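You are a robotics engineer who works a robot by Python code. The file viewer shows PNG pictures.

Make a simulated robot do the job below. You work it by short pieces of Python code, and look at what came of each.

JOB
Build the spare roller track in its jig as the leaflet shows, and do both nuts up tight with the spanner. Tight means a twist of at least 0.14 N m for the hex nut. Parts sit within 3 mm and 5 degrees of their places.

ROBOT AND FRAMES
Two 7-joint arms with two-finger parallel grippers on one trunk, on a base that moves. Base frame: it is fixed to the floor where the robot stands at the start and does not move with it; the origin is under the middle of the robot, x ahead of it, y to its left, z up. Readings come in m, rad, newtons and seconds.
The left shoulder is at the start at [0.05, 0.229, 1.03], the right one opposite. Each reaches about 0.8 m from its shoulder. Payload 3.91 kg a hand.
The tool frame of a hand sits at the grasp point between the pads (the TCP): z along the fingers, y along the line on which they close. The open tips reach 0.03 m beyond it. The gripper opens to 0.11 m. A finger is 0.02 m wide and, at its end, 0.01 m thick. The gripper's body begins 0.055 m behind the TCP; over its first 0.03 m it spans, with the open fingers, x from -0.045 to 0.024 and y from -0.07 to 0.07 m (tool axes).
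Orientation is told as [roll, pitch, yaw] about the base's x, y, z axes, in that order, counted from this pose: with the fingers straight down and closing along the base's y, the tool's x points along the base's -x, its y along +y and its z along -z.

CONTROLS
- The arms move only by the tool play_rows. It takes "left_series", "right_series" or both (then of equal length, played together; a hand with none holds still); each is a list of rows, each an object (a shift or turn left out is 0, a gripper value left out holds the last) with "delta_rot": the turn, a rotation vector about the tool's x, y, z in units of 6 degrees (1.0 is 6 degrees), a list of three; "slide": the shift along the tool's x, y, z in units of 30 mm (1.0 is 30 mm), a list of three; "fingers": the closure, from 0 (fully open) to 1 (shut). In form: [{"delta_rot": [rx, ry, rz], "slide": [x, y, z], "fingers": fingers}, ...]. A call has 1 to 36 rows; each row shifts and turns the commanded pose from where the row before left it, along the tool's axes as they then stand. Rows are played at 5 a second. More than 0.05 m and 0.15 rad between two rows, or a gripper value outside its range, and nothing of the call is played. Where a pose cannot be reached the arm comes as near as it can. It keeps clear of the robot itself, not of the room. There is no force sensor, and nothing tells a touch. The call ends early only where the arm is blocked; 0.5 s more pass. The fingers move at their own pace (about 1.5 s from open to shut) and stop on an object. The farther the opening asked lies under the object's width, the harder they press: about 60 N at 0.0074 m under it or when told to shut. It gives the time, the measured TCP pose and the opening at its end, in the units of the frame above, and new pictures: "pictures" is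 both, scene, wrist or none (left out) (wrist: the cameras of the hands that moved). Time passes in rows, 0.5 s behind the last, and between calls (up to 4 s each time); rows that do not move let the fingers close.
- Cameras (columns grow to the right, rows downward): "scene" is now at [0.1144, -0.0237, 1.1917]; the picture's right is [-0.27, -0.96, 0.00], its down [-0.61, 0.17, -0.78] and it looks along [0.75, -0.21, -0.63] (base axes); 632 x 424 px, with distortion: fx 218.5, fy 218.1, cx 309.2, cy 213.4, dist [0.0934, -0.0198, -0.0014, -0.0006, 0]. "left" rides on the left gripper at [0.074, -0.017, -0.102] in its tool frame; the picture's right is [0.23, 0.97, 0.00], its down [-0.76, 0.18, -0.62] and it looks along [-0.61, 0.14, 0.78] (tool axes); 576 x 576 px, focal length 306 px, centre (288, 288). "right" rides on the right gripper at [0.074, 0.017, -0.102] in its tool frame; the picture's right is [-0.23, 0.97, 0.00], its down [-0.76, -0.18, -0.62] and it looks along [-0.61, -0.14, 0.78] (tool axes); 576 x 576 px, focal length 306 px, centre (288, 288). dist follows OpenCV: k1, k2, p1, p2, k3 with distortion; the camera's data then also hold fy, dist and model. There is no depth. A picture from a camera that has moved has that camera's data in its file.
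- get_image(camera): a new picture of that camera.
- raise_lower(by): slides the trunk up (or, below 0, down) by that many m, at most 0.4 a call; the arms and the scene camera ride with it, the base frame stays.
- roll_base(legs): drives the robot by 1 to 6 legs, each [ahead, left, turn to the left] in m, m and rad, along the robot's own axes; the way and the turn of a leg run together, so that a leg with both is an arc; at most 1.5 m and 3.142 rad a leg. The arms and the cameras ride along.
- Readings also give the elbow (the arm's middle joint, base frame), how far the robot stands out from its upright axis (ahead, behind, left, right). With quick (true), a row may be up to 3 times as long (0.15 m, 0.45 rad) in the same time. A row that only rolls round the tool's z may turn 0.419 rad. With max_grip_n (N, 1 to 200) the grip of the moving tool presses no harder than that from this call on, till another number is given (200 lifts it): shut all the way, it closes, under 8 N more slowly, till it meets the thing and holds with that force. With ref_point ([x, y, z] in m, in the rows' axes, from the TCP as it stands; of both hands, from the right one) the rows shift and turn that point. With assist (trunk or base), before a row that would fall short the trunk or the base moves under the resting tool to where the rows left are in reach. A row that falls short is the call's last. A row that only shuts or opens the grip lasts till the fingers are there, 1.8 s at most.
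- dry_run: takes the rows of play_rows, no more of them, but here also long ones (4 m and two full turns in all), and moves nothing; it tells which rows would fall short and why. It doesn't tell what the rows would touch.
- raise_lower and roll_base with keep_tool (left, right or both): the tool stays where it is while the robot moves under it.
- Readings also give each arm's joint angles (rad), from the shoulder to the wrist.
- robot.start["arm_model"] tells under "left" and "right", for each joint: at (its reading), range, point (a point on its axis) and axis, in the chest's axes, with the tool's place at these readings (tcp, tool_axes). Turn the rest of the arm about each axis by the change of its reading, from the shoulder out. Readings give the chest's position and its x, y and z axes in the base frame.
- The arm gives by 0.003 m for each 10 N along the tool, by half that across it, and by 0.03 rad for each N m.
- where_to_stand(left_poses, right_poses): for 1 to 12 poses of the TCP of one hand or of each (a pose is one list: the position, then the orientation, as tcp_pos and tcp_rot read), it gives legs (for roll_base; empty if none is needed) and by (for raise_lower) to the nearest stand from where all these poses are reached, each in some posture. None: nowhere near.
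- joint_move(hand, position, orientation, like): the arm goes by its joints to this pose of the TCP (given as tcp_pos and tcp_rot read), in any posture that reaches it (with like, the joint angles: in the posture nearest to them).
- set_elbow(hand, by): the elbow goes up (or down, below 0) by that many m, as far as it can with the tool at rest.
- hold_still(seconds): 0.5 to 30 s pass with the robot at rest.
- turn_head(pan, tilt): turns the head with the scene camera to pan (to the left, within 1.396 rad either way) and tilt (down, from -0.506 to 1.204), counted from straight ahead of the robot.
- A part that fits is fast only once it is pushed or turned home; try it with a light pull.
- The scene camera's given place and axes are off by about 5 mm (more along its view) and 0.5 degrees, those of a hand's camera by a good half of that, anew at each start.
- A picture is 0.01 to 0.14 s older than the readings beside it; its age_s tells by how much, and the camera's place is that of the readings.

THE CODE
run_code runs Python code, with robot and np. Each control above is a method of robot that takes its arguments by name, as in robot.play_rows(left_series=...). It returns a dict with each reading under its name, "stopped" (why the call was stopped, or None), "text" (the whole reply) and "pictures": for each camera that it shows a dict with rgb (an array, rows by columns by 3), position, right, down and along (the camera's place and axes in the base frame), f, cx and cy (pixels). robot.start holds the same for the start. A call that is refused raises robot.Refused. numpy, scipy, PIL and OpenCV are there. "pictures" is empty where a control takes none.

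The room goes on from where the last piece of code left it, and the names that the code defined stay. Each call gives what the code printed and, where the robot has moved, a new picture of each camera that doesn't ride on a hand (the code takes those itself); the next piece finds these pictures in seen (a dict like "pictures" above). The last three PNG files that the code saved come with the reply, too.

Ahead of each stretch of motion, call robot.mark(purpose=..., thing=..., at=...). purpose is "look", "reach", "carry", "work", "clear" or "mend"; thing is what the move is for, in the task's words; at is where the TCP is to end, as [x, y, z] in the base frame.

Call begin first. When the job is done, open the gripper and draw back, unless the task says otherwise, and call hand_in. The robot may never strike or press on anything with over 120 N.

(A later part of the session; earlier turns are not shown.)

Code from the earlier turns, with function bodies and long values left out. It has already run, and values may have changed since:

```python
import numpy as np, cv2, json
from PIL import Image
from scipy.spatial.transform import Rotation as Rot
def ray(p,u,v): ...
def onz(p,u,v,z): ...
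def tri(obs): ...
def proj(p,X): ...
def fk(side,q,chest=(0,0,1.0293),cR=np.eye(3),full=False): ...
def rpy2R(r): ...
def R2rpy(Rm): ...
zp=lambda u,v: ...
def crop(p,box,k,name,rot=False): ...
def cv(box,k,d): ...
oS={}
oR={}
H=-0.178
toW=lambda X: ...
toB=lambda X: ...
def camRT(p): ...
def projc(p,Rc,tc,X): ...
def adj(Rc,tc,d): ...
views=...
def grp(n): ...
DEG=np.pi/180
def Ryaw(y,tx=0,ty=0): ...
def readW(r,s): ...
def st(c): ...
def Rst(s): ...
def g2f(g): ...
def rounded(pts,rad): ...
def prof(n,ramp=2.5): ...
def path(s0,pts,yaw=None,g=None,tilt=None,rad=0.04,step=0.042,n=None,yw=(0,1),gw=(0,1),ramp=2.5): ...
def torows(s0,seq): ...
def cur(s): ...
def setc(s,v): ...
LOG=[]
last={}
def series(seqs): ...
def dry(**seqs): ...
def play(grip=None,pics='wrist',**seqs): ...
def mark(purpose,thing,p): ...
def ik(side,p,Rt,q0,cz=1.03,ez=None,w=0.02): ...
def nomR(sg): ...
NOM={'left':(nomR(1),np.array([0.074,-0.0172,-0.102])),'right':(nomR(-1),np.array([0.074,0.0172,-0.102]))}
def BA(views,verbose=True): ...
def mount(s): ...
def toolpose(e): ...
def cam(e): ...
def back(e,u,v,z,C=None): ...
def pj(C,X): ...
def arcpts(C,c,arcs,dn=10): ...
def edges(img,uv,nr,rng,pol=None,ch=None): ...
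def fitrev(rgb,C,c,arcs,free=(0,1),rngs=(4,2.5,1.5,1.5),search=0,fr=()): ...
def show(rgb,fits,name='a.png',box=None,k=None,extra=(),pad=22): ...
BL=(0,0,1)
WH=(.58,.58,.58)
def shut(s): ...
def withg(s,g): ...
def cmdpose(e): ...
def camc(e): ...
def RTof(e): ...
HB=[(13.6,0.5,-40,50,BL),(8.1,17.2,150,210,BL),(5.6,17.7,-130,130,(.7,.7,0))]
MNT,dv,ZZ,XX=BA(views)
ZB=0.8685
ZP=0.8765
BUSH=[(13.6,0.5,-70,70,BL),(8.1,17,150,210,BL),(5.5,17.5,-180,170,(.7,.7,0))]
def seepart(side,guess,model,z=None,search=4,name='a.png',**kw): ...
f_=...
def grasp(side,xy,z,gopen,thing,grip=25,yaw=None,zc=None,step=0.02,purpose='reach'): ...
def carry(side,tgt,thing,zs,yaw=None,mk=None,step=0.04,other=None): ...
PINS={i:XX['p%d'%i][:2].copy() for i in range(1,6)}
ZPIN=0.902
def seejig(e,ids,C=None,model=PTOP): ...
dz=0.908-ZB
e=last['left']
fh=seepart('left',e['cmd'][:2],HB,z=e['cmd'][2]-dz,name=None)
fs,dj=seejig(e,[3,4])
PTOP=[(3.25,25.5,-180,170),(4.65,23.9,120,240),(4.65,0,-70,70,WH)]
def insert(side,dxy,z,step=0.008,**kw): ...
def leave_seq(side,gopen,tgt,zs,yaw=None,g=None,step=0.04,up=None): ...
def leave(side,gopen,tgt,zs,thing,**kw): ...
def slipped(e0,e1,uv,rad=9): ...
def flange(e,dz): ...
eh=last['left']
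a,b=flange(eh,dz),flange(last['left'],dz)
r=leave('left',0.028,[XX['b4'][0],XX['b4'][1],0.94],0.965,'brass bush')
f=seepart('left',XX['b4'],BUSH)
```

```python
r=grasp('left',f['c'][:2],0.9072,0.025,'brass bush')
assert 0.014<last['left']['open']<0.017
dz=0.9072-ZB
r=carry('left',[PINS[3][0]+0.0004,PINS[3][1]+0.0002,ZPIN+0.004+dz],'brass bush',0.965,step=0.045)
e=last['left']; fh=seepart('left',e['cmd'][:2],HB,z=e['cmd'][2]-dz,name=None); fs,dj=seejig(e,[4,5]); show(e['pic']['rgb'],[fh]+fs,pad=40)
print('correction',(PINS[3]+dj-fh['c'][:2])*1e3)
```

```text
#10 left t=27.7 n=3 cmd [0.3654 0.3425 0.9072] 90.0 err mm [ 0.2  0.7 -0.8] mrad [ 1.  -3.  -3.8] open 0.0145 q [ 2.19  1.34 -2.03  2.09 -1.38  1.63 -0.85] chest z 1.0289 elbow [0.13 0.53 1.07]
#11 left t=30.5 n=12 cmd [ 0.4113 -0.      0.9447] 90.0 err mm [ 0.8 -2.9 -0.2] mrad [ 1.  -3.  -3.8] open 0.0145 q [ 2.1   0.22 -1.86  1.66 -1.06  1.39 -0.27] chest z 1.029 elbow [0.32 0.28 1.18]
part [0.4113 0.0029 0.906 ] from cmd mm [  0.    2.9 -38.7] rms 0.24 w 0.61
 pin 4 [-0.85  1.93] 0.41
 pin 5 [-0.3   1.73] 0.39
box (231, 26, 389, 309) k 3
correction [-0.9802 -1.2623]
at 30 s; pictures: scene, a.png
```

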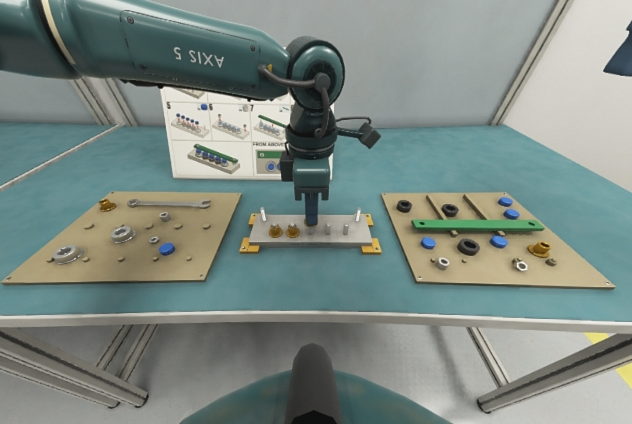

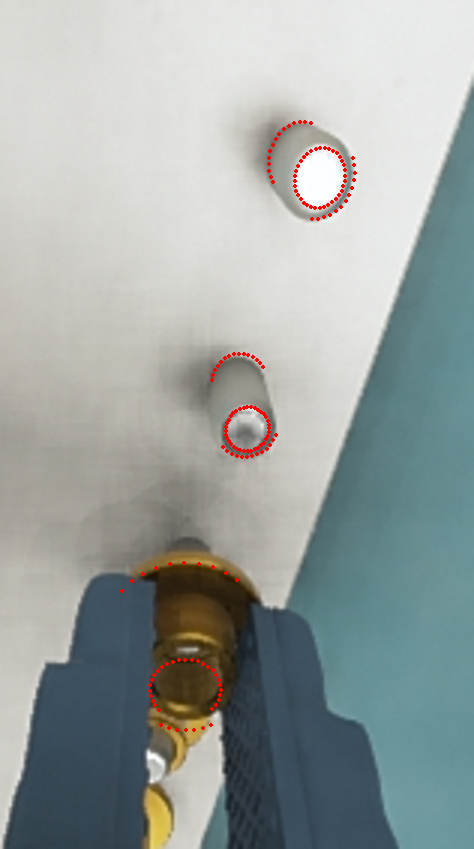

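```python
def refresh(side):
    r=robot.get_image(camera=side); p,Rm=readW(r,side); old=last[side]
    ent=dict(old,p=p,R=Rm,pic=r['pictures'][side],t=r['t'],open=r[side+'_opening'],i=len(LOG),cmd=cur(side)); LOG.append(ent); last[side]=ent
    print(f"#{ent['i']} {side} t={r['t']} rest err mm",np.round((p-ent['cmd'][:3])*1e3,1),np.round(Rot.from_matrix(Rm@Rst(ent['cmd']).T).as_rotvec()*1e3,1),'open',ent['open'])
    return ent
e=refresh('left')
HB=[(13.6,0.5,-40,50,BL),(8.1,17.2,150,210,BL)]
fg=fitrev(LOG[10]['pic']['rgb'],camc(LOG[10]),LOG[10]['cmd'][:3]-[0,0,dz],HB,rngs=(4,2,1.5)); print(fg['c']-LOG[10]['cmd'][:3])
fh=seepart('left',e['cmd'][:2],HB,z=e['cmd'][2]-dz,name=None,search=0); fs,dj=seejig(e,[4,5]); show(e['pic']['rgb'],[fh]+fs,pad=40)
print('correction',(PINS[3]+dj-fh['c'][:2])*1e3)
```

```text
Traceback (most recent call last):
  File "code32", line 7, in <module>
    e=refresh('left')
  File "code32", line 3, in refresh
    r=robot.get_image(camera=side); p,Rm=readW(r,side); old=last[side]
                                         ~~~~~^^^^^^^^
  File "code11", line 6, in readW
    def readW(r,s): return toW(r[s+'_tcp_pos']),Rw.T@rpy2R(r[s+'_tcp_rot'])
                               ~^^^^^^^^^^^^^^
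KeyError: 'left_tcp_pos'
at 30 s; pictures: none, as the robot has not moved
```

```python
rr=robot.get_image(camera='left'); print({k:v for k,v in rr.items() if k!='pictures'})
def refresh(side):
    r=robot.get_image(camera=side); old=last[side]; pic=r['pictures'][side]
    Rc,tc=camRT(pic); Rn,tn=NOM[side]; Rm=Rc@Rn.T; p=tc-Rm@tn
    ent=dict(old,p=p,R=Rm,pic=pic,i=len(LOG),cmd=cur(side)); LOG.append(ent); last[side]=ent
    print(f"#{ent['i']} {side} rest err mm",np.round((p-ent['cmd'][:3])*1e3,1),np.round(Rot.from_matrix(Rm@Rst(ent['cmd']).T).as_rotvec()*1e3,1),'age',old['pic']['age_s'],pic['age_s'])
    return ent
print(toolpose(LOG[11])[1]-LOG[11]['cmd'][:3])
e=refresh('left')
HB=[(13.6,0.5,-40,50,BL),(8.1,17.2,150,210,BL)]
fg=fitrev(LOG[10]['pic']['rgb'],camc(LOG[10]),LOG[10]['cmd'][:3]-[0,0,dz],HB,rngs=(4,2,1.5)); print(fg['c']-LOG[10]['cmd'][:3])
fh=seepart('left',e['cmd'][:2],HB,z=e['cmd'][2]-dz,name=None,search=0); fs,dj=seejig(e,[4,5]); show(e['pic']['rgb'],[fh]+fs,pad=40)
print('correction',(PINS[3]+dj-fh['c'][:2])*1e3)
```

```text
{'stopped': None, 'text': 'taken', 'taken': ''}
[ 0.0003 -0.0027 -0.    ]
#12 left rest err mm [-0.2 -2.4  0.2] [-1.8  0.  -1.8] age 0.038 0.038
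[ 0.0002  0.0009 -0.0387]
part [0.4113 0.0008 0.906 ] from cmd mm [  0.    0.8 -38.7] rms 0.13 w 0.79
 pin 4 [-0.93  1.88] 0.35
 pin 5 [-0.27  1.71] 0.4
box (232, 26, 389, 306) k 3
correction [-1.046   0.7622]
at 30 s; pictures: a.png
```

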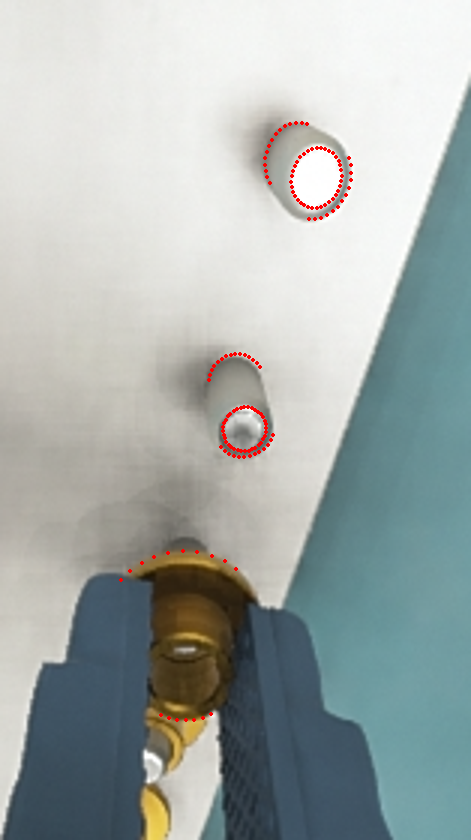

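```python
r=robot.hold_still(seconds=0.5); print((readW(r,'left')[0]-cur('left')[:3])*1e3,r['t'],r['robot x, y, heading'],r['chest position'])
e=refresh('left')
fh=seepart('left',e['cmd'][:2],HB,z=e['cmd'][2]-dz,name=None,search=0); fs,dj=seejig(e,[4,5])
print('correction',(PINS[3]+dj-fh['c'][:2])*1e3)
```

```text
[ 0.5309 -2.7135  0.3   ] 31.0 [0.267, -0.1361, -0.184] [0.268, -0.1387, 1.029]
#13 left rest err mm [-0.3 -2.2  0.7] [-1.6 -0.4 -2.2] age 0.038 0.049
part [0.4114 0.0008 0.906 ] from cmd mm [  0.1   0.9 -38.7] rms 0.14 w 0.75
 pin 4 [-0.46  1.43] 0.36
 pin 5 [-0.04  1.37] 0.36
correction [-0.7933  0.3349]
at 31 s; pictures: scene
```

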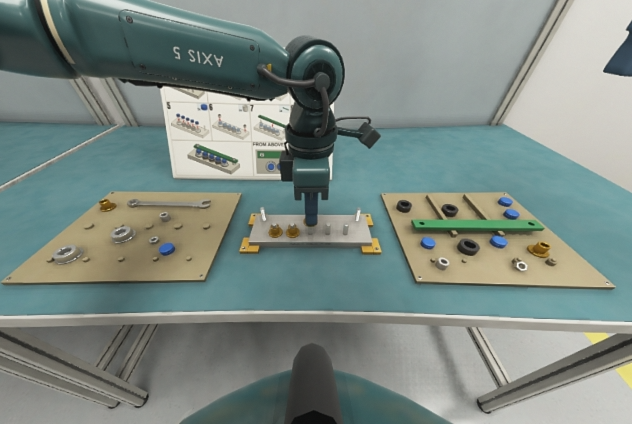

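```python
def prof(n,ramp=2.5):
    r0,r1=ramp if np.ndim(ramp) else (ramp,ramp)
    t=np.arange(n)+.5; v=np.minimum(1,np.minimum(t/r0,((n-t)/r1)**(1.3 if r1>3 else 1))); return np.cumsum(v)/v.sum()
def carry(side,tgt,thing,zs,yaw=None,mk=None,step=0.044,other=None):
    c0=cur(side); tgt=np.array(tgt)
    sl=path(c0,[[c0[0],c0[1],zs],[tgt[0],tgt[1],zs],tgt],yaw=yaw,yw=(0.1,0.9),rad=((0.6*(zs-c0[2]),0.04),(0.04,max(zs-tgt[2]-0.001,0.001))),step=step,ramp=(2.5,5))
    mark('carry',thing,tgt if mk is None else mk); return play(**{side:sl},**(other or {}))
eh=last['left']
r=insert('left',[-0.0006,0.0001],ZP+dz-0.0001)
a,b=flange(eh,dz),flange(last['left'],dz); print(a,b); seejig(last['left'],[4,5])
crop(last['left']['pic'],(200,130,400,320),4,'b.png')
assert abs(a[1]-b[1])<0.8 and not r['stopped']
r=leave('left',0.028,[XX['b1'][0]+0.001,XX['b1'][1],0.94],0.965,'brass bush',step=0.046)
f=seepart('left',XX['b1'],BUSH)
```

```text
#14 left t=32.3 n=6 cmd [0.4107 0.0001 0.9151] 90.0 err mm [ 0.5 -0.6  1. ] mrad [-3.  -6.  -0.8] open 0.0145 q [ 2.06  0.23 -1.89  1.7  -1.11  1.33 -0.24] chest z 1.0291 elbow [0.32 0.28 1.17]
[ -1.8   2.2 -38.7] [  0.3   0.7 -38.7]
 pin 4 [ 0.27 -0.06] 0.57
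 pin 5 [0.7  0.05] 0.46
Traceback (most recent call last):
  File "code35", line 13, in <module>
    assert abs(a[1]-b[1])<0.8 and not r['stopped']
           ^^^^^^^^^^^^^^^^^^^^^^^^^^^^^^^^^^^^^^^
AssertionError
at 32 s; pictures: scene, b.png
```

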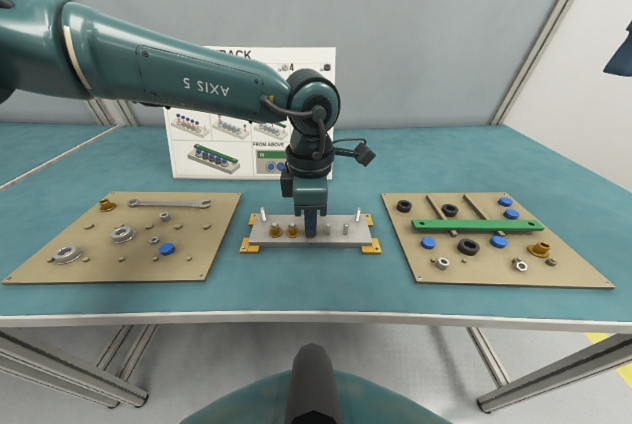

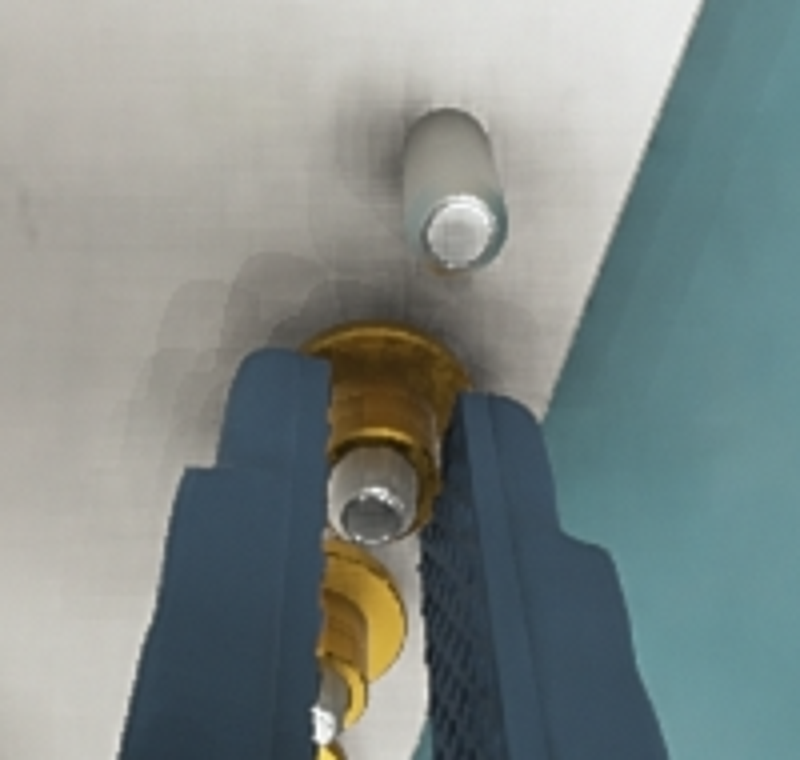

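```python
def leave_seq(side,gopen,tgt,zs,yaw=None,g=None,step=0.045,up=None):
    c0=cur(side); tgt=np.array(tgt); sl=withg(c0,gopen)
    sl+=path(sl[-1],[[c0[0],c0[1],zs],[tgt[0],tgt[1],max(zs-0.005,tgt[2]+0.002)],tgt],yaw=yaw,g=g,yw=(0.2,0.95),gw=(0.25,0.8),rad=((up or 0.45*(zs-c0[2]),0.04),(0.04,0.03)),step=step,ramp=(2.5,4))
    return sl
r=leave('left',0.028,[XX['b1'][0]+0.001,XX['b1'][1],0.94],0.965,'brass bush')
f=seepart('left',XX['b1'],BUSH)
```

```text
#15 left t=36.3 n=16 cmd [0.5035 0.4305 0.94  ] 90.0 err mm [-2.  -0.4 -1.1] mrad [ 0.   5.  -2.8] open 0.0278 q [ 2.08  1.03 -2.03  1.33 -1.32  1.62 -1.33] chest z 1.0318 elbow [0.21 0.49 1.11]
part [0.5042 0.4334 0.8685] from cmd mm [  0.7   2.9 -71.5] rms 0.26 w 0.97
box (199, 118, 382, 306) k 5
at 36 s; pictures: scene, a.png
```

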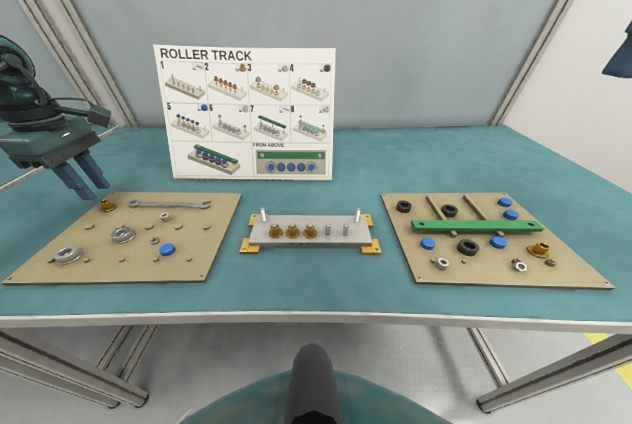

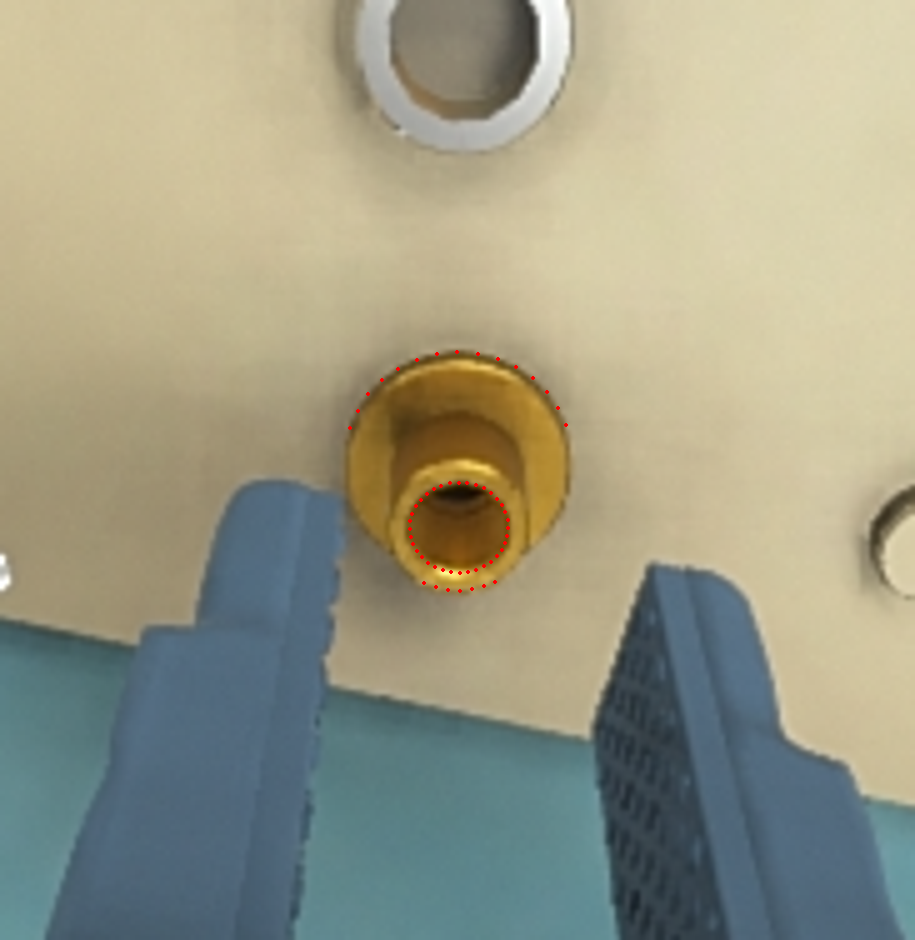

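```python
crop(LOG[15]['pic'],(200,0,400,180),6,'c.png')
r=grasp('left',f['c'][:2]-[0.0003,0.0003],0.9072,0.025,'brass bush')
assert 0.014<last['left']['open']<0.017
dz=0.9072-ZB; eg=last['left']
fg=fitrev(eg['pic']['rgb'],camc(eg),eg['cmd'][:3]-[0,0,dz],HB,rngs=(4,2,1.5)); off=fg['c']-eg['cmd'][:3]; print(off)
r=carry('left',[PINS[4][0]+0.0004-off[0],PINS[4][1]-off[1],ZPIN+0.004+dz],'brass bush',0.965)
e=last['left']; fh=seepart('left',e['cmd'][:2]+off[:2],HB,z=e['cmd'][2]-dz,name=None,search=0,rngs=(2,1.5)); fs,dj=seejig(e,[5]); show(e['pic']['rgb'],[fh]+fs,pad=70)
print('correction',(PINS[4]+dj-fh['c'][:2])*1e3)
```

```text
#16 left t=38.0 n=3 cmd [0.5039 0.4331 0.9072] 90.0 err mm [-1.9  0.5 -0.3] mrad [-2.  -5.  -0.8] open 0.015 q [ 2.02  1.05 -2.04  1.35 -1.34  1.55 -1.32] chest z 1.0318 elbow [0.21 0.49 1.1 ]
[ 0.     -0.0001 -0.0387]
#17 left t=41.8 n=17 cmd [ 0.4108 -0.0336  0.9447] 90.0 err mm [-1.3  1.   0.7] mrad [-2.  -5.  -0.8] open 0.0149 q [ 2.09  0.13 -1.84  1.59 -1.06  1.4  -0.24] chest z 1.0295 elbow [0.32 0.25 1.18]
part [ 0.4109 -0.0337  0.906 ] from cmd mm [  0.1  -0.1 -38.7] rms 0.17 w 0.83
 pin 5 [ 1.91 -1.07] 0.45
box (202, 68, 390, 334) k 3
correction [ 1.4585 -1.1363]
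at 42 s; pictures: scene, c.png, a.png
```

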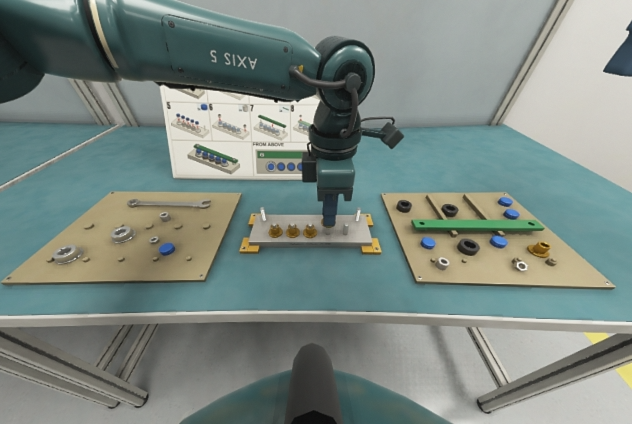

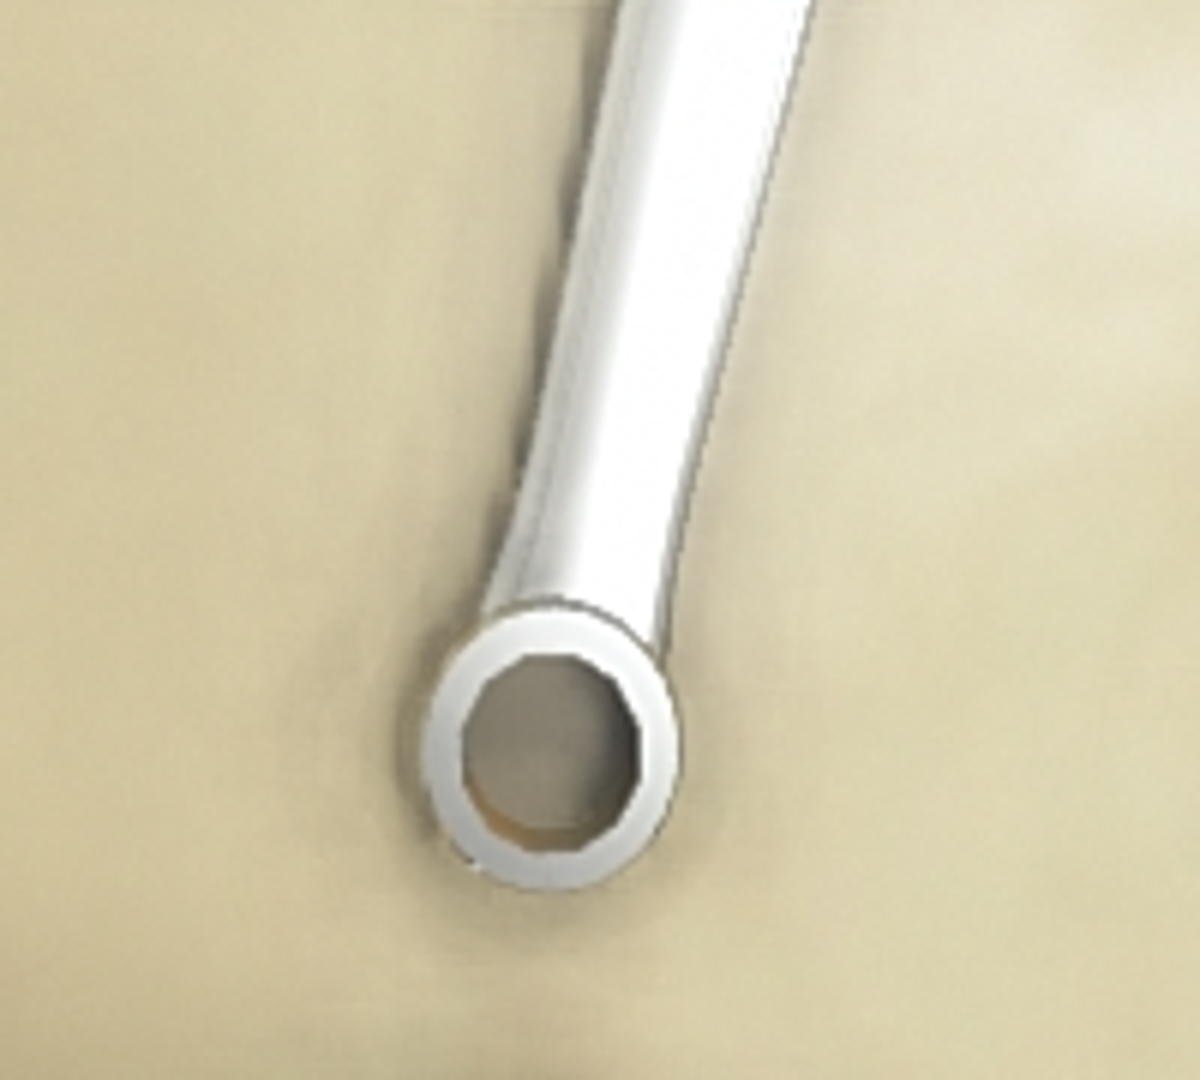

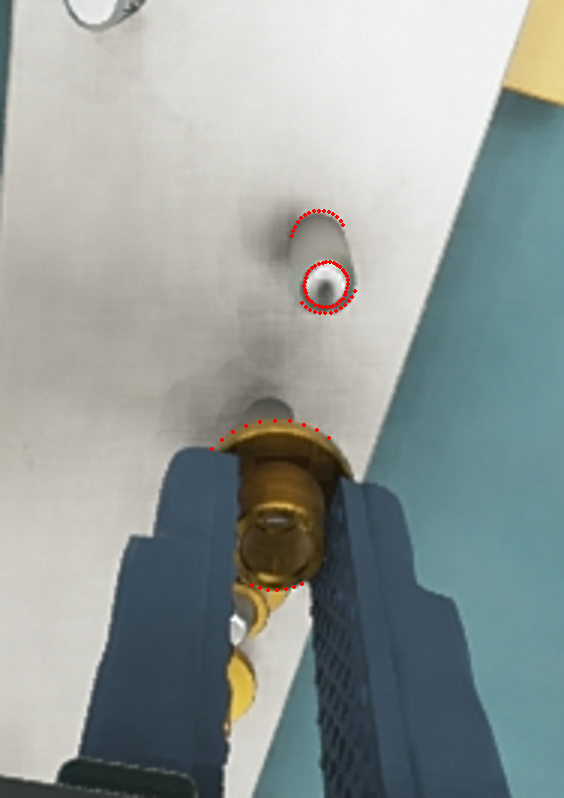

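```python
def logtab(i0=0):
    for e in LOG[i0:]:
        if e['pic'] is None: continue
        Rc,tc=camRT(e['pic']); Rn,tn=NOM[e['side']]; R2=Rc@Rn.T; p2=tc-R2@tn
        print(e['i'],e['side'][0],e['cmd'][:3],'tcp',np.round((e['p']-e['cmd'][:3])*1e3,1),'cam',np.round((p2-e['cmd'][:3])*1e3,1),'| rot',np.round(Rot.from_matrix(e['R']@Rst(e['cmd']).T).as_rotvec()*1e3,1),np.round(Rot.from_matrix(R2@Rst(e['cmd']).T).as_rotvec()*1e3,1))
logtab()
e=last['left']; f=fitrev(e['pic']['rgb'],camc(e),[*(PINS[4]+dj),ZP],[(4.65,0,-50,50,WH)],rngs=(2,1.5)); print(f['c'],PINS[4]+dj)
```

```text
0 l [0.3595 0.2132 0.955 ] tcp [ 0.7 -0.1  0.4] cam [ 0.3 -1.2 -0.4] | rot [ 1.  -3.  -3.8] [ 0.1 -0.9 -5.3]
1 l [0.3603 0.2102 0.9075] tcp [1. 0. 0.] cam [-0.8 -1.5  0.9] | rot [ 1.  -1.  -3.8] [-0.2  0.8 -1.8]
2 l [0.4121 0.0879 0.955 ] tcp [-1.3  0.2 -0.6] cam [-1.5  0.6 -0.2] | rot [ 1.  -1.  -3.8] [-0.8 -0.2 -2.4]
3 l [0.4122 0.0654 0.9451] tcp [-0.7  0.7 -0.9] cam [-1.7  0.3 -0.4] | rot [ 1.  -1.  -3.8] [-0.   1.  -2.9]
4 l [0.4128 0.066  0.9162] tcp [-0.1 -0.8  1. ] cam [-1.9  0.2  1.9] | rot [ 1.  -3.  -3.8] [-0.6 -0.8 -1. ]
5 l [0.4355 0.23   0.94  ] tcp [-0.4  0.1 -1.7] cam [-1.3  0.8 -0.6] | rot [ 1.  -1.  -3.8] [-0.1  0.4 -2.5]
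6 l [0.4144 0.2512 0.908 ] tcp [-0.2  0.4  0.5] cam [-1.3 -0.  -1. ] | rot [ 1.  -1.  -3.8] [-2.1 -0.7 -1.9]
7 l [0.4118 0.0329 0.9455] tcp [-0.   0.2 -0.3] cam [-1.  -0.3 -1. ] | rot [ 1.  -1.  -3.8] [-1.2 -0.8 -2.5]
8 l [0.4118 0.0336 0.9158] tcp [-0.5 -0.5  1.8] cam [-0.2  0.4  1.6] | rot [ 1.  -3.  -3.8] [-0.8 -1.9 -1.6]
9 l [0.3645 0.3418 0.94  ] tcp [-1.9  1.   0.9] cam [-1.8  2.  -1.4] | rot [-1.  -3.  -3.8] [-0.4 -2.7 -3.1]
10 l [0.3654 0.3425 0.9072] tcp [ 0.2  0.7 -0.8] cam [-1.7  0.8  0.4] | rot [ 1.  -3.  -3.8] [-0.2 -2.1 -2.5]
11 l [ 0.4113 -0.      0.9447] tcp [ 0.8 -2.9 -0.2] cam [-0.2 -2.4  0.2] | rot [ 1.  -3.  -3.8] [-1.8  0.  -1.8]
12 l [ 0.4113 -0.      0.9447] tcp [-0.2 -2.4  0.2] cam [-0.2 -2.4  0.2] | rot [-1.8  0.  -1.8] [-1.8  0.  -1.8]
13 l [ 0.4113 -0.      0.9447] tcp [-0.3 -2.2  0.7] cam [-0.3 -2.2  0.7] | rot [-1.6 -0.4 -2.2] [-1.6 -0.4 -2.2]
14 l [0.4107 0.0001 0.9151] tcp [ 0.5 -0.6  1. ] cam [-0.3 -1.5  2.6] | rot [-3.  -6.  -0.8] [-2.7 -7.1 -1.9]
15 l [0.5035 0.4305 0.94  ] tcp [-2.  -0.4 -1.1] cam [-2.4 -1.1  0.1] | rot [ 0.   5.  -2.8] [-2.2  3.2 -1.3]
16 l [0.5039 0.4331 0.9072] tcp [-1.9  0.5 -0.3] cam [-1.2 -0.1 -0.2] | rot [-2.  -5.  -0.8] [-0.6 -3.2 -0.9]
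17 l [ 0.4108 -0.0336  0.9447] tcp [-1.3  1.   0.7] cam [-1.4 -0.4  0.4] | rot [-2.  -5.  -0.8] [-2.3 -2.5 -2.2]
[ 0.4122 -0.0339  0.8765] [ 0.4124 -0.0348]
at 42 s; pictures: none, as the robot has not moved
```

```python
ZP=0.8775
def heldshift(e0,e1,f0,model,dz):
    c=e1['cmd'][:3]+(f0['c']-e0['cmd'][:3]); f=fitrev(e1['pic']['rgb'],camc(e1),c,model,rngs=(3,2,1.5)); d=(f['c']-c)*1e3; print('shift in hand mm',np.round(d,1),'w',round(f['w'],2)); return d
eh=last['left']
r=insert('left',[0.0012,-0.0008],ZP+dz)
d=heldshift(eh,last['left'],fh,HB[:1],dz)
crop(last['left']['pic'],(150,30,450,320),3,'b.png')
assert np.abs(d).max()<0.9 and not r['stopped']
r=leave('left',0.028,[XX['f2'][0]+0.002,XX['f2'][1]+0.001,0.94],0.965,'flanged roller',g=0.042)
crop(last['left']['pic'],(170,100,450,340),5,'a.png')
```

```text
#18 left t=43.3 n=6 cmd [ 0.412  -0.0344  0.9162] 90.0 err mm [-1.4  0.2  0.3] mrad [ 2.  -2.  -1.8] open 0.0149 q [ 2.05  0.12 -1.88  1.6  -1.09  1.34 -0.23] chest z 1.0295 elbow [0.33 0.25 1.17]
shift in hand mm [-0.2  0.   0. ] w 0.81
#19 left t=47.0 n=15 cmd [0.4187 0.3498 0.94  ] 90.0 err mm [-1.5 -1.1  0.5] mrad [ 4.  -2.  -3.8] open 0.0418 q [ 2.22  1.18 -2.04  1.85 -1.31  1.64 -0.95] chest z 1.03 elbow [0.17 0.51 1.11]
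at 47 s; pictures: scene, b.png, a.png
```

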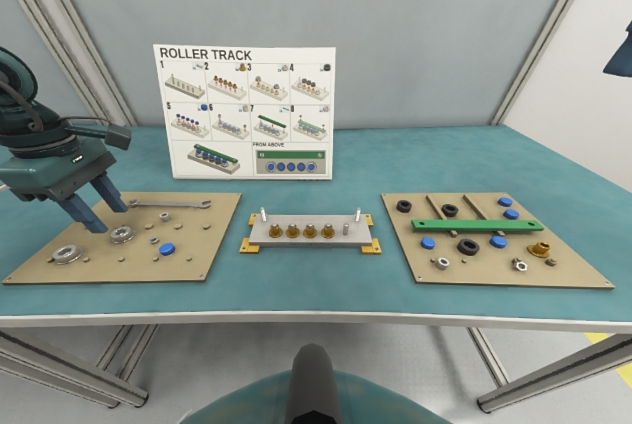

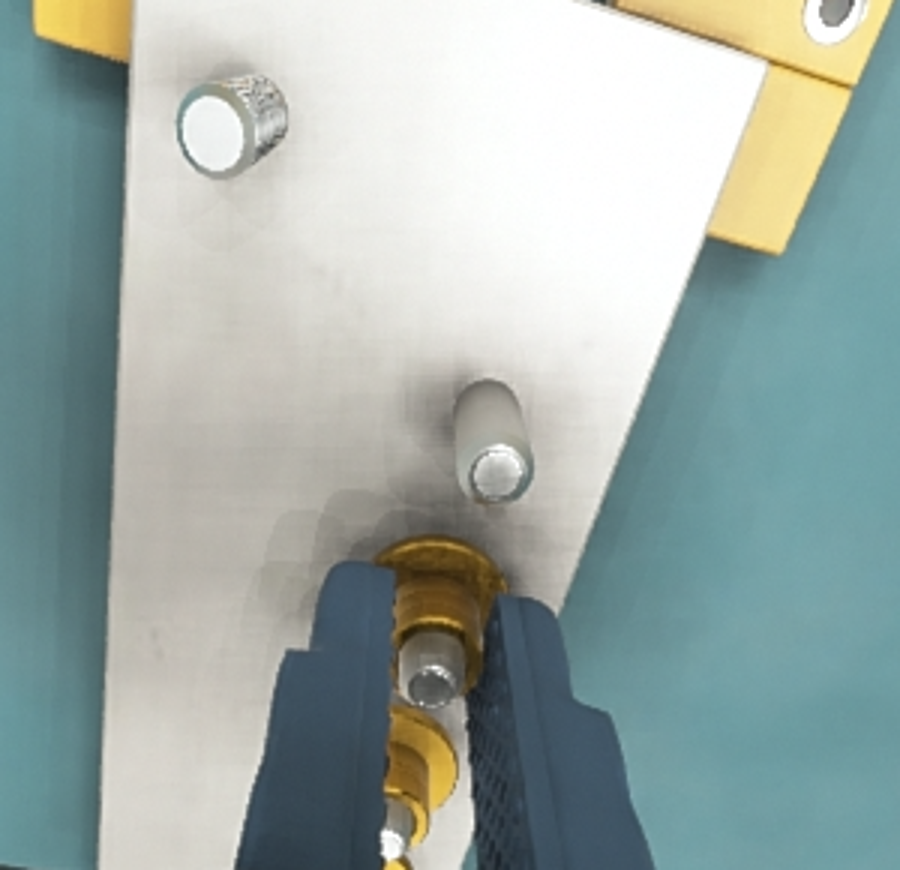

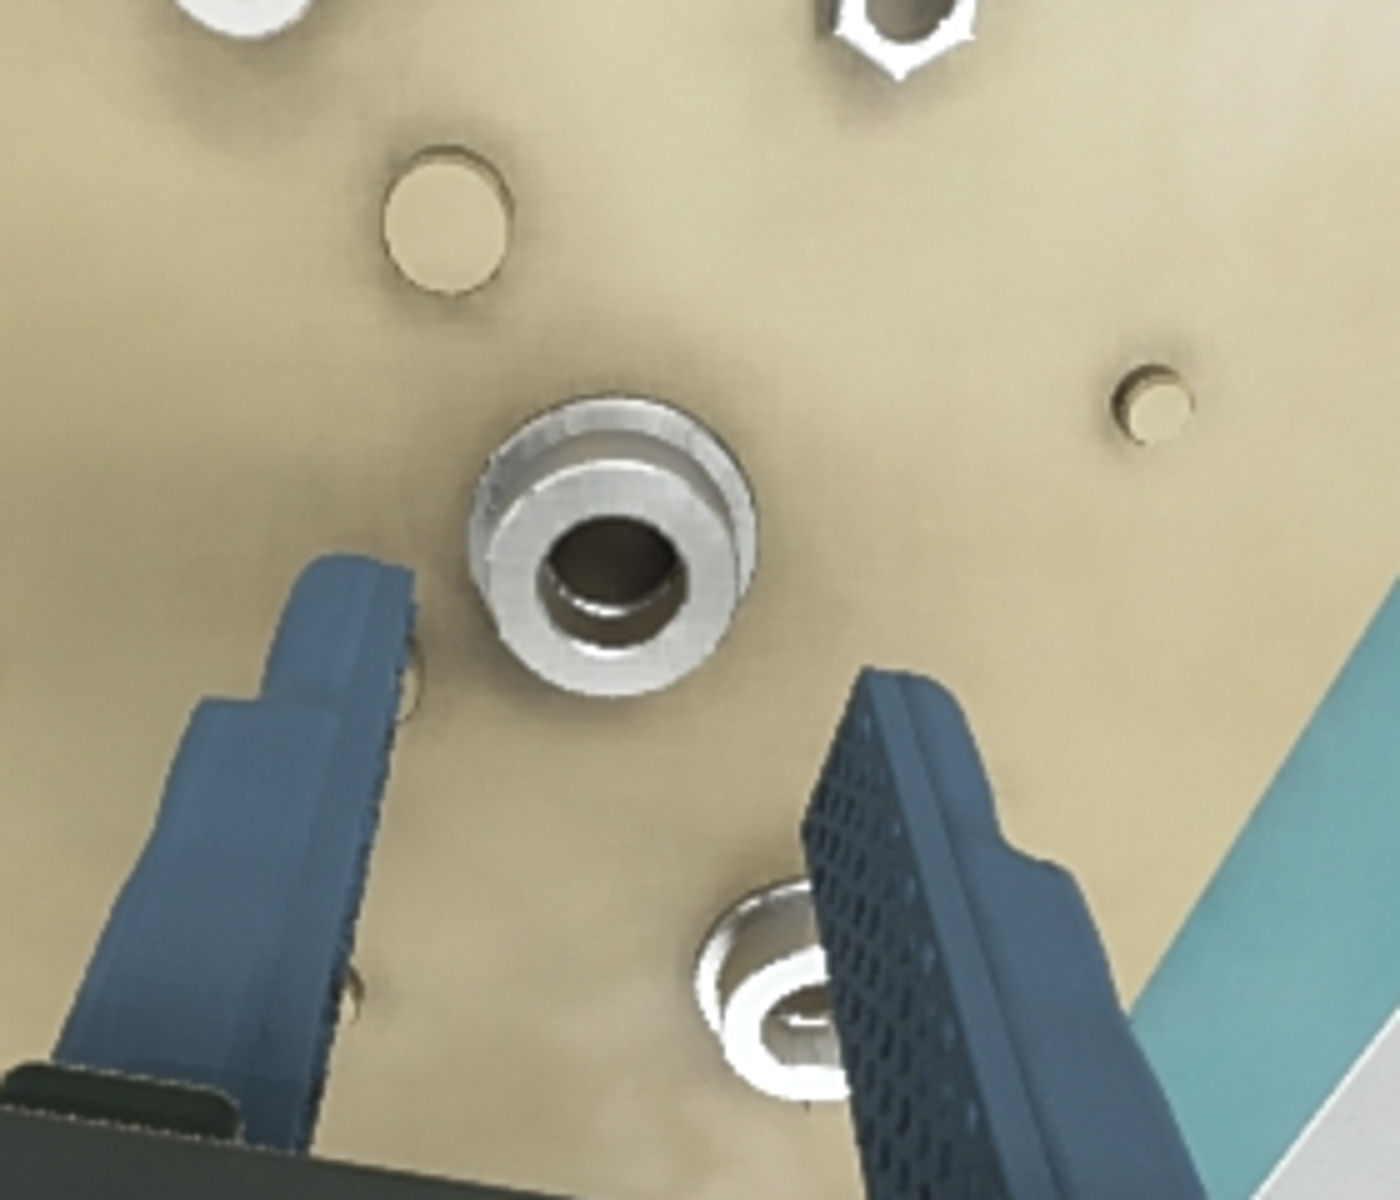

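```python
q0=np.array(last['r']['right_joint angles']); 
for z in (0.96,1.0):
  for ez in (1.08,1.13):
    q1,err,el=ik('right',np.array([*XX['b5'][:2],z]),Ryaw(-90*DEG),[2.26,1.32,-2,2.06,-1.31,1.71,-.85],ez=ez)
    print(z,ez,np.round(q1,2),err,el)
    P=[fk('right',q0+(q1-q0)*t,full=True) for t in np.linspace(0,1,9)]
    print(np.round([[*p[0],*p[1][:,2],*p[2][3]] for p in P],2))
print(XX['b5'])
```

```text
0.96 1.08 [ 2.27  1.36 -1.96  1.93 -1.33  1.8  -1.  ] 2.025387295627949e-05 [ 0.1182 -0.5283  1.0779]
[[ 0.35 -0.33  1.16  0.    0.   -1.    0.1  -0.44  1.25]
 [ 0.32 -0.41  1.15  0.07  0.04 -1.    0.04 -0.47  1.22]
 [ 0.29 -0.47  1.12  0.1   0.12 -0.99 -0.   -0.5   1.18]
 [ 0.28 -0.49  1.07  0.11  0.21 -0.97 -0.02 -0.52  1.13]
 [ 0.29 -0.49  1.01  0.1   0.29 -0.95 -0.01 -0.53  1.08]
 [ 0.31 -0.47  0.98  0.06  0.32 -0.95  0.02 -0.54  1.05]
 [ 0.34 -0.43  0.96  0.01  0.29 -0.96  0.06 -0.54  1.04]
 [ 0.36 -0.4   0.95 -0.01  0.17 -0.98  0.09 -0.54  1.05]
 [ 0.37 -0.39  0.96 -0.    0.   -1.    0.12 -0.53  1.08]]
0.96 1.13 [ 2.77  1.25 -2.56  1.93 -1.23  1.63 -1.05] 8.035336663346127e-05 [ 0.1052 -0.5197  1.1246]
[[ 0.35 -0.33  1.16  0.    0.   -1.    0.1  -0.44  1.25]
 [ 0.31 -0.42  1.15  0.09  0.07 -0.99  0.03 -0.48  1.22]
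 [ 0.29 -0.48  1.1   0.14  0.2  -0.97 -0.01 -0.5   1.16]
 [ 0.28 -0.49  1.04  0.16  0.33 -0.93 -0.02 -0.52  1.1 ]
 [ 0.31 -0.47  0.99  0.12  0.43 -0.89  0.   -0.53  1.05]
 [ 0.34 -0.43  0.96  0.06  0.45 -0.89  0.04 -0.54  1.03]
 [ 0.36 -0.39  0.95 -0.    0.37 -0.93  0.08 -0.54  1.04]
 [ 0.37 -0.37  0.95 -0.02  0.21 -0.98  0.11 -0.53  1.08]
 [ 0.37 -0.39  0.96 -0.   -0.   -1.    0.11 -0.52  1.12]]
1.0 1.08 [ 2.16  1.33 -1.72  1.87 -1.3   1.93 -0.99] 1.3346466663713795e-05 [ 0.1302 -0.5249  1.08  ]
[[ 0.35 -0.33  1.16  0.    0.   -1.    0.1  -0.44  1.25]
 [ 0.32 -0.41  1.16  0.06  0.04 -1.    0.04 -0.47  1.22]
 [ 0.29 -0.46  1.13  0.1   0.12 -0.99  0.   -0.5   1.18]
 [ 0.28 -0.49  1.08  0.11  0.21 -0.97 -0.01 -0.52  1.13]
 [ 0.29 -0.49  1.04  0.09  0.29 -0.95 -0.   -0.53  1.08]
 [ 0.31 -0.47  1.    0.05  0.32 -0.95  0.03 -0.54  1.05]
 [ 0.33 -0.44  0.99  0.01  0.29 -0.96  0.07 -0.54  1.04]
 [ 0.36 -0.41  0.99 -0.01  0.18 -0.98  0.1  -0.53  1.05]
 [ 0.37 -0.39  1.    0.    0.   -1.    0.13 -0.52  1.08]]
1.0 1.13 [ 2.7   1.25 -2.37  1.87 -1.19  1.76 -1.05] 5.7021257369255934e-05 [ 0.1111 -0.5182  1.1255]
[[ 0.35 -0.33  1.16  0.    0.   -1.    0.1  -0.44  1.25]
 [ 0.31 -0.42  1.16  0.08  0.08 -0.99  0.03 -0.48  1.22]
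 [ 0.28 -0.47  1.11  0.14  0.2  -0.97 -0.01 -0.5   1.16]
 [ 0.28 -0.49  1.06  0.15  0.33 -0.93 -0.02 -0.52  1.1 ]
 [ 0.3  -0.48  1.01  0.12  0.43 -0.9   0.   -0.53  1.06]
 [ 0.33 -0.44  0.98  0.06  0.45 -0.89  0.04 -0.54  1.04]
 [ 0.36 -0.4   0.97  0.    0.38 -0.93  0.08 -0.54  1.04]
 [ 0.37 -0.38  0.98 -0.02  0.22 -0.98  0.11 -0.53  1.08]
 [ 0.37 -0.39  1.   -0.   -0.   -1.    0.11 -0.52  1.12]]
[ 0.3743 -0.3883  0.8869]
at 47 s; pictures: none, as the robot has not moved
```

```python
tg=np.array([XX['b5'][0],XX['b5'][1],0.985])
q1,err,el=ik('right',tg,Ryaw(-90*DEG),[2.26,1.32,-2,2.06,-1.31,1.71,-.85],ez=1.085); print(q1)
mark('reach','brass bush',[*XX['b5'][:2],0.907])
r=robot.joint_move(hand='right',position=[float(x) for x in toB(tg)],orientation=[0.0,0.0,float(H-90*DEG)],like=[float(x) for x in q1])
print(r['text'])
setc('right',np.array([*tg,-90*DEG,0,0,0.11]))
p,Rm=readW(r,'right'); print((p-tg)*1e3)
last['right']=dict(side='right',pic=dict(age_s=0),open=r['right_opening'],t=r['t'],q=np.array(r['right_joint angles']))
e=refresh('right')
Image.fromarray(e['pic']['rgb']).crop((0,0,576,380)).resize((1440,950),Image.BICUBIC).save('a.png')
```

```text
[ 2.2716  1.336  -1.8926  1.8919 -1.3025  1.8628 -1.0012]
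t: 52.0
left_tcp_pos: [0.7402, 0.1315, 0.9407]
left_tcp_rot: [-0.002, -0.004, 1.389]
left_opening: 0.0418
left_joint angles: [2.21, 1.178, -2.026, 1.854, -1.312, 1.644, -0.946]
left_elbow: [0.5204, 0.3339, 1.1043]
right_tcp_pos: [0.5678, -0.5864, 0.9845]
right_tcp_rot: [0.002, -0.001, -1.75]
right_opening: 0.1102
right_joint angles: [2.203, 1.34, -1.812, 1.888, -1.314, 1.881, -0.998]
right_elbow: [0.2983, -0.6789, 1.0785]
trunk travel left (down, up): [-0.25, 0.253]
robot x, y, heading: [0.267, -0.1361, -0.184]
stands out: [0.473, 0.295, 0.576, 0.589]
chest position: [0.2674, -0.1372, 1.0291]
chest axes: [[0.9842, -0.1771, 0.0001], [0.1771, 0.9842, 0.0], [-0.0001, 0.0, 1.0]]
head pan, tilt: [0.0, 0.721]
[ 0.4109 -0.0897 -0.5   ]
#20 right rest err mm [ 0.6 -1.7  1.1] [-0.9 -3.5 -3.4] age 0 0.033
at 52 s; pictures: scene, a.png
```

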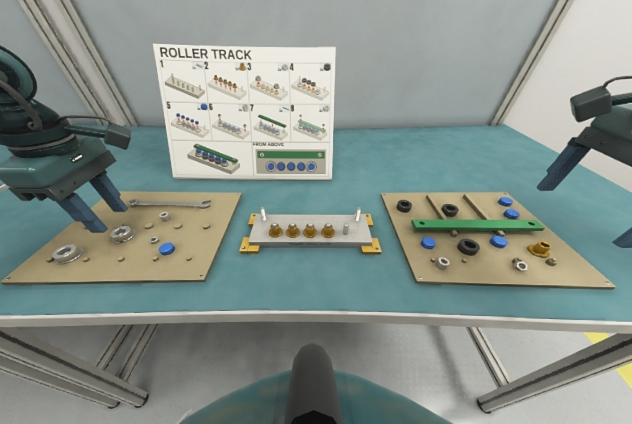

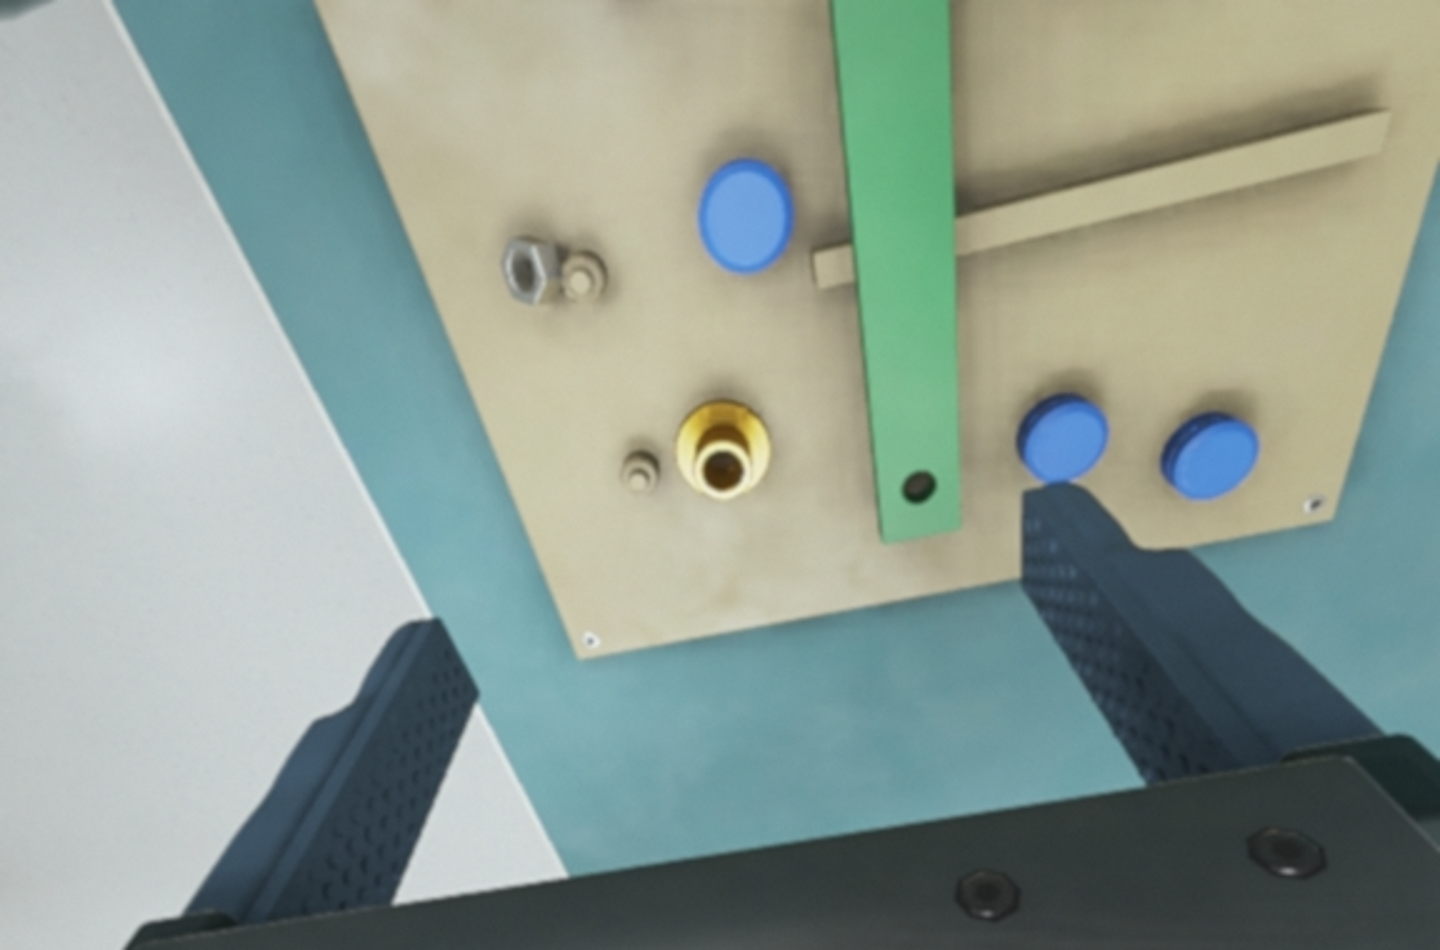

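```python
o=cv((0,0),2.5,dict(Rnr=(590,639),Rfr=(1314,504),b5=(723,469),rr=(919,487),c3=(745,216),c4=(1067,443),c5=(1215,461),n2=(523,271),q1=(580,282),q2=(637,478)))
oR.update(cv((170,40),5,dict(q1=(540,452),q2=(338,497)))); oS.update(cv((370,180),6,dict(q1=(893,474),q2=(1102,481))))
e['p']=(e['p']+p)/2
views.append(dict(cam='right',p=e['pic'],obs=o,s=0.4,RT=RTof(e)))
o=cv((150,30),3,dict(p5=(497,472),p4=(433,686),t2=(211,133),Pnr=(768,62),Jnr=(836,6)))
views.append(dict(cam='left',p=LOG[18]['pic'],obs=o,s=0.3,RT=RTof(LOG[18])))
o=cv((0,0),2,dict(Lfr=(114,58),Lnr=(1020,319),c1=(741,527)))
views.append(dict(cam='left',p=LOG[5]['pic'],obs=o,s=0.4,RT=RTof(LOG[5])))
MNT,dv,ZZ,XX=BA(views); print(dv*1e3)
for n in ('b5','q1','q2','n2','c3','c4','c5','rr','rl','k1','k2','k3','p1','p2','p3','p4','p5','t1','t2'): print(n,XX[n])
f=seepart('right',XX['b5'],BUSH,search=2)
```

```text
cost 66.58562437761726 393 w,dl [0.0095 0.001 ]
[[-1.1203  1.0669  3.7554  2.839  -0.4758  7.7277]
 [-1.9141 -0.1595  0.3728 -1.7208 -6.539  -2.1652]
 [-0.3552  0.3998  1.376   1.2628 -5.4533  0.519 ]]
sd [[0.9126 1.358  0.6975 2.9368 1.7017 1.3433]
 [0.2929 0.3116 0.5393 2.0568 1.7086 1.1625]
 [0.427  0.3627 0.4858 2.3403 2.3527 1.3033]]
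{'J': 0.8683, 'P': 0.8766, 'b': 0.8866, 'c': 0.8773, 'f': 0.8818, 'k': 0.8806, 'n': 0.8772, 'p': 0.9019, 'q': 0.8787, 'r': 0.8861, 'ring': 0.8756, 's': 0.8818, 'scr': 0.8687, 't': 0.9082}
sd z [0.0008 0.0008 0.0009 0.0009 0.0017 0.0011 0.001  0.0007 0.001  0.001  0.0026 0.0009 0.0007 0.0009]
tip res [-0.1  0.  -0.1  0.  -0.5  0.1  0.3  0.3  0.2 -0.   0.1 -0.3 -0.  -0.2 -0.   0.   0.  -0.6  0.3  0.  -0.3  0.4]
[[-0.0167  0.0164  0.0429  0.0714 -0.0133  0.1328]
 [-0.1047 -0.1019  0.0538 -0.1143 -0.0326 -0.5038]
 [-0.1641 -0.1751 -0.1005  0.2351 -0.5976  0.0906]
 [-0.2463 -0.2749  0.5963  0.1626 -0.0639 -0.0462]
 [ 0.1122  0.1357 -0.0467 -0.0747  0.0267  0.1594]
 [-0.4183  0.2356 -0.1334  0.1281 -0.0333 -0.0938]
 [ 0.325  -0.1213 -0.2313  0.0567  0.2094 -0.1239]
 [-0.2476 -0.0063 -0.0874 -0.2635 -0.5209 -0.024 ]
 [ 0.2166  0.0574 -0.0146 -0.1386  0.4944 -0.5821]
 [ 0.3097  0.3985  0.5399 -0.1566  0.067   0.1514]
 [ 0.0205 -0.0064 -0.225   0.0619  0.0453  0.2614]]
b5 [ 0.3747 -0.3885  0.8866]
q1 [ 0.3516 -0.3393  0.8787]
q2 [ 0.3503 -0.3883  0.8787]
n2 [ 0.3386 -0.3342  0.8772]
c3 [ 0.3925 -0.3358  0.8773]
c4 [ 0.4666 -0.4065  0.8773]
c5 [ 0.5065 -0.4211  0.8773]
rr [ 0.4251 -0.4057  0.8861]
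rl [ 0.4285 -0.2154  0.8861]
k1 [ 0.493  -0.2064  0.8806]
k2 [ 0.4775 -0.2937  0.8806]
k3 [ 0.3784 -0.2773  0.8806]
p1 [0.4124 0.0665 0.9019]
p2 [0.4115 0.0331 0.9019]
p3 [ 0.4109 -0.0003  0.9019]
p4 [ 0.4104 -0.0338  0.9019]
p5 [ 0.4099 -0.0673  0.9019]
t1 [0.4509 0.0933 0.9082]
t2 [ 0.4479 -0.0958  0.9082]
part [ 0.3741 -0.388   0.8685] from cmd mm [  -0.2    0.3 -116.5] rms 0.19 w 0.87
box (200, 89, 377, 269) k 5
at 52 s; pictures: a.png
```

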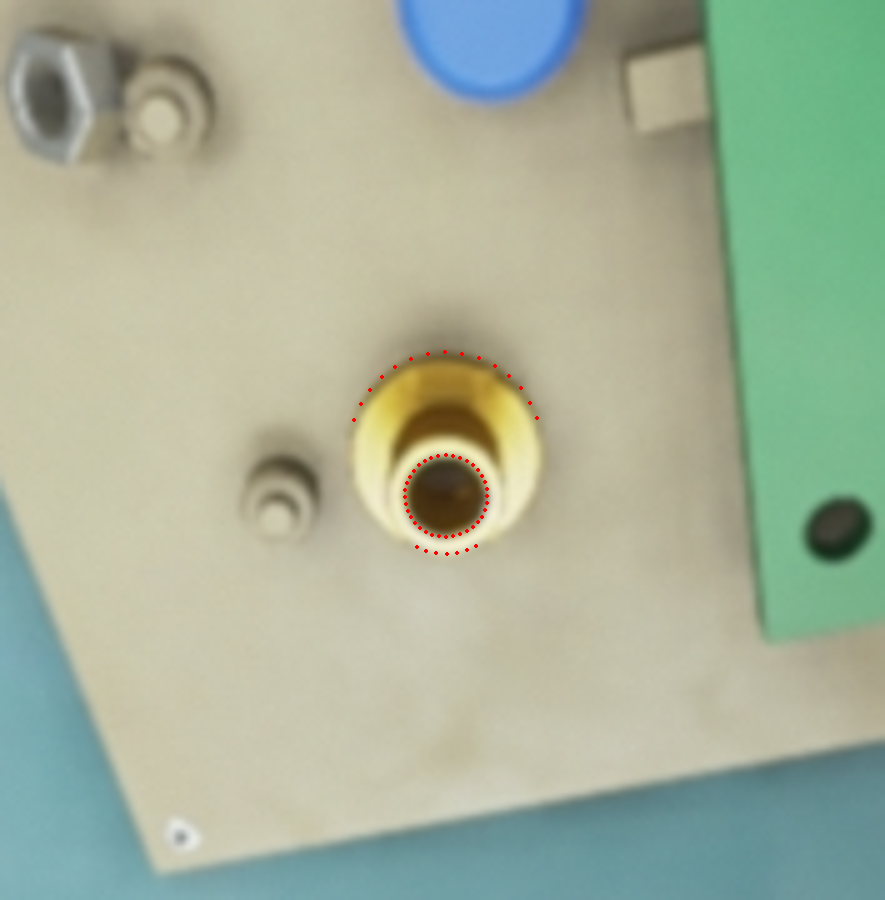

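```python
sl=path(cur('right'),[[0.3742,-0.388,0.935]],yaw=-45*DEG,g=0.026,gw=(0,0.7),ramp=2)
r=play(right=sl)
f=seepart('right',XX['b5'],BUSH,search=2)
o=[XX['q2']]; 
```

```text
#21 right t=53.9 n=8 cmd [ 0.3742 -0.388   0.935 ] -45.0 err mm [-0.4 -1.5  0.7] mrad [-4.2 -0.   0.4] open 0.026 q [ 2.13  1.39 -1.87  1.96 -1.38  1.77 -1.79] chest z 1.0279 elbow [ 0.12 -0.53  1.06]
part [ 0.374  -0.3881  0.8685] from cmd mm [ -0.2  -0.1 -66.5] rms 0.16 w 0.89
box (197, 116, 382, 305) k 5
at 54 s; pictures: scene, a.png
```

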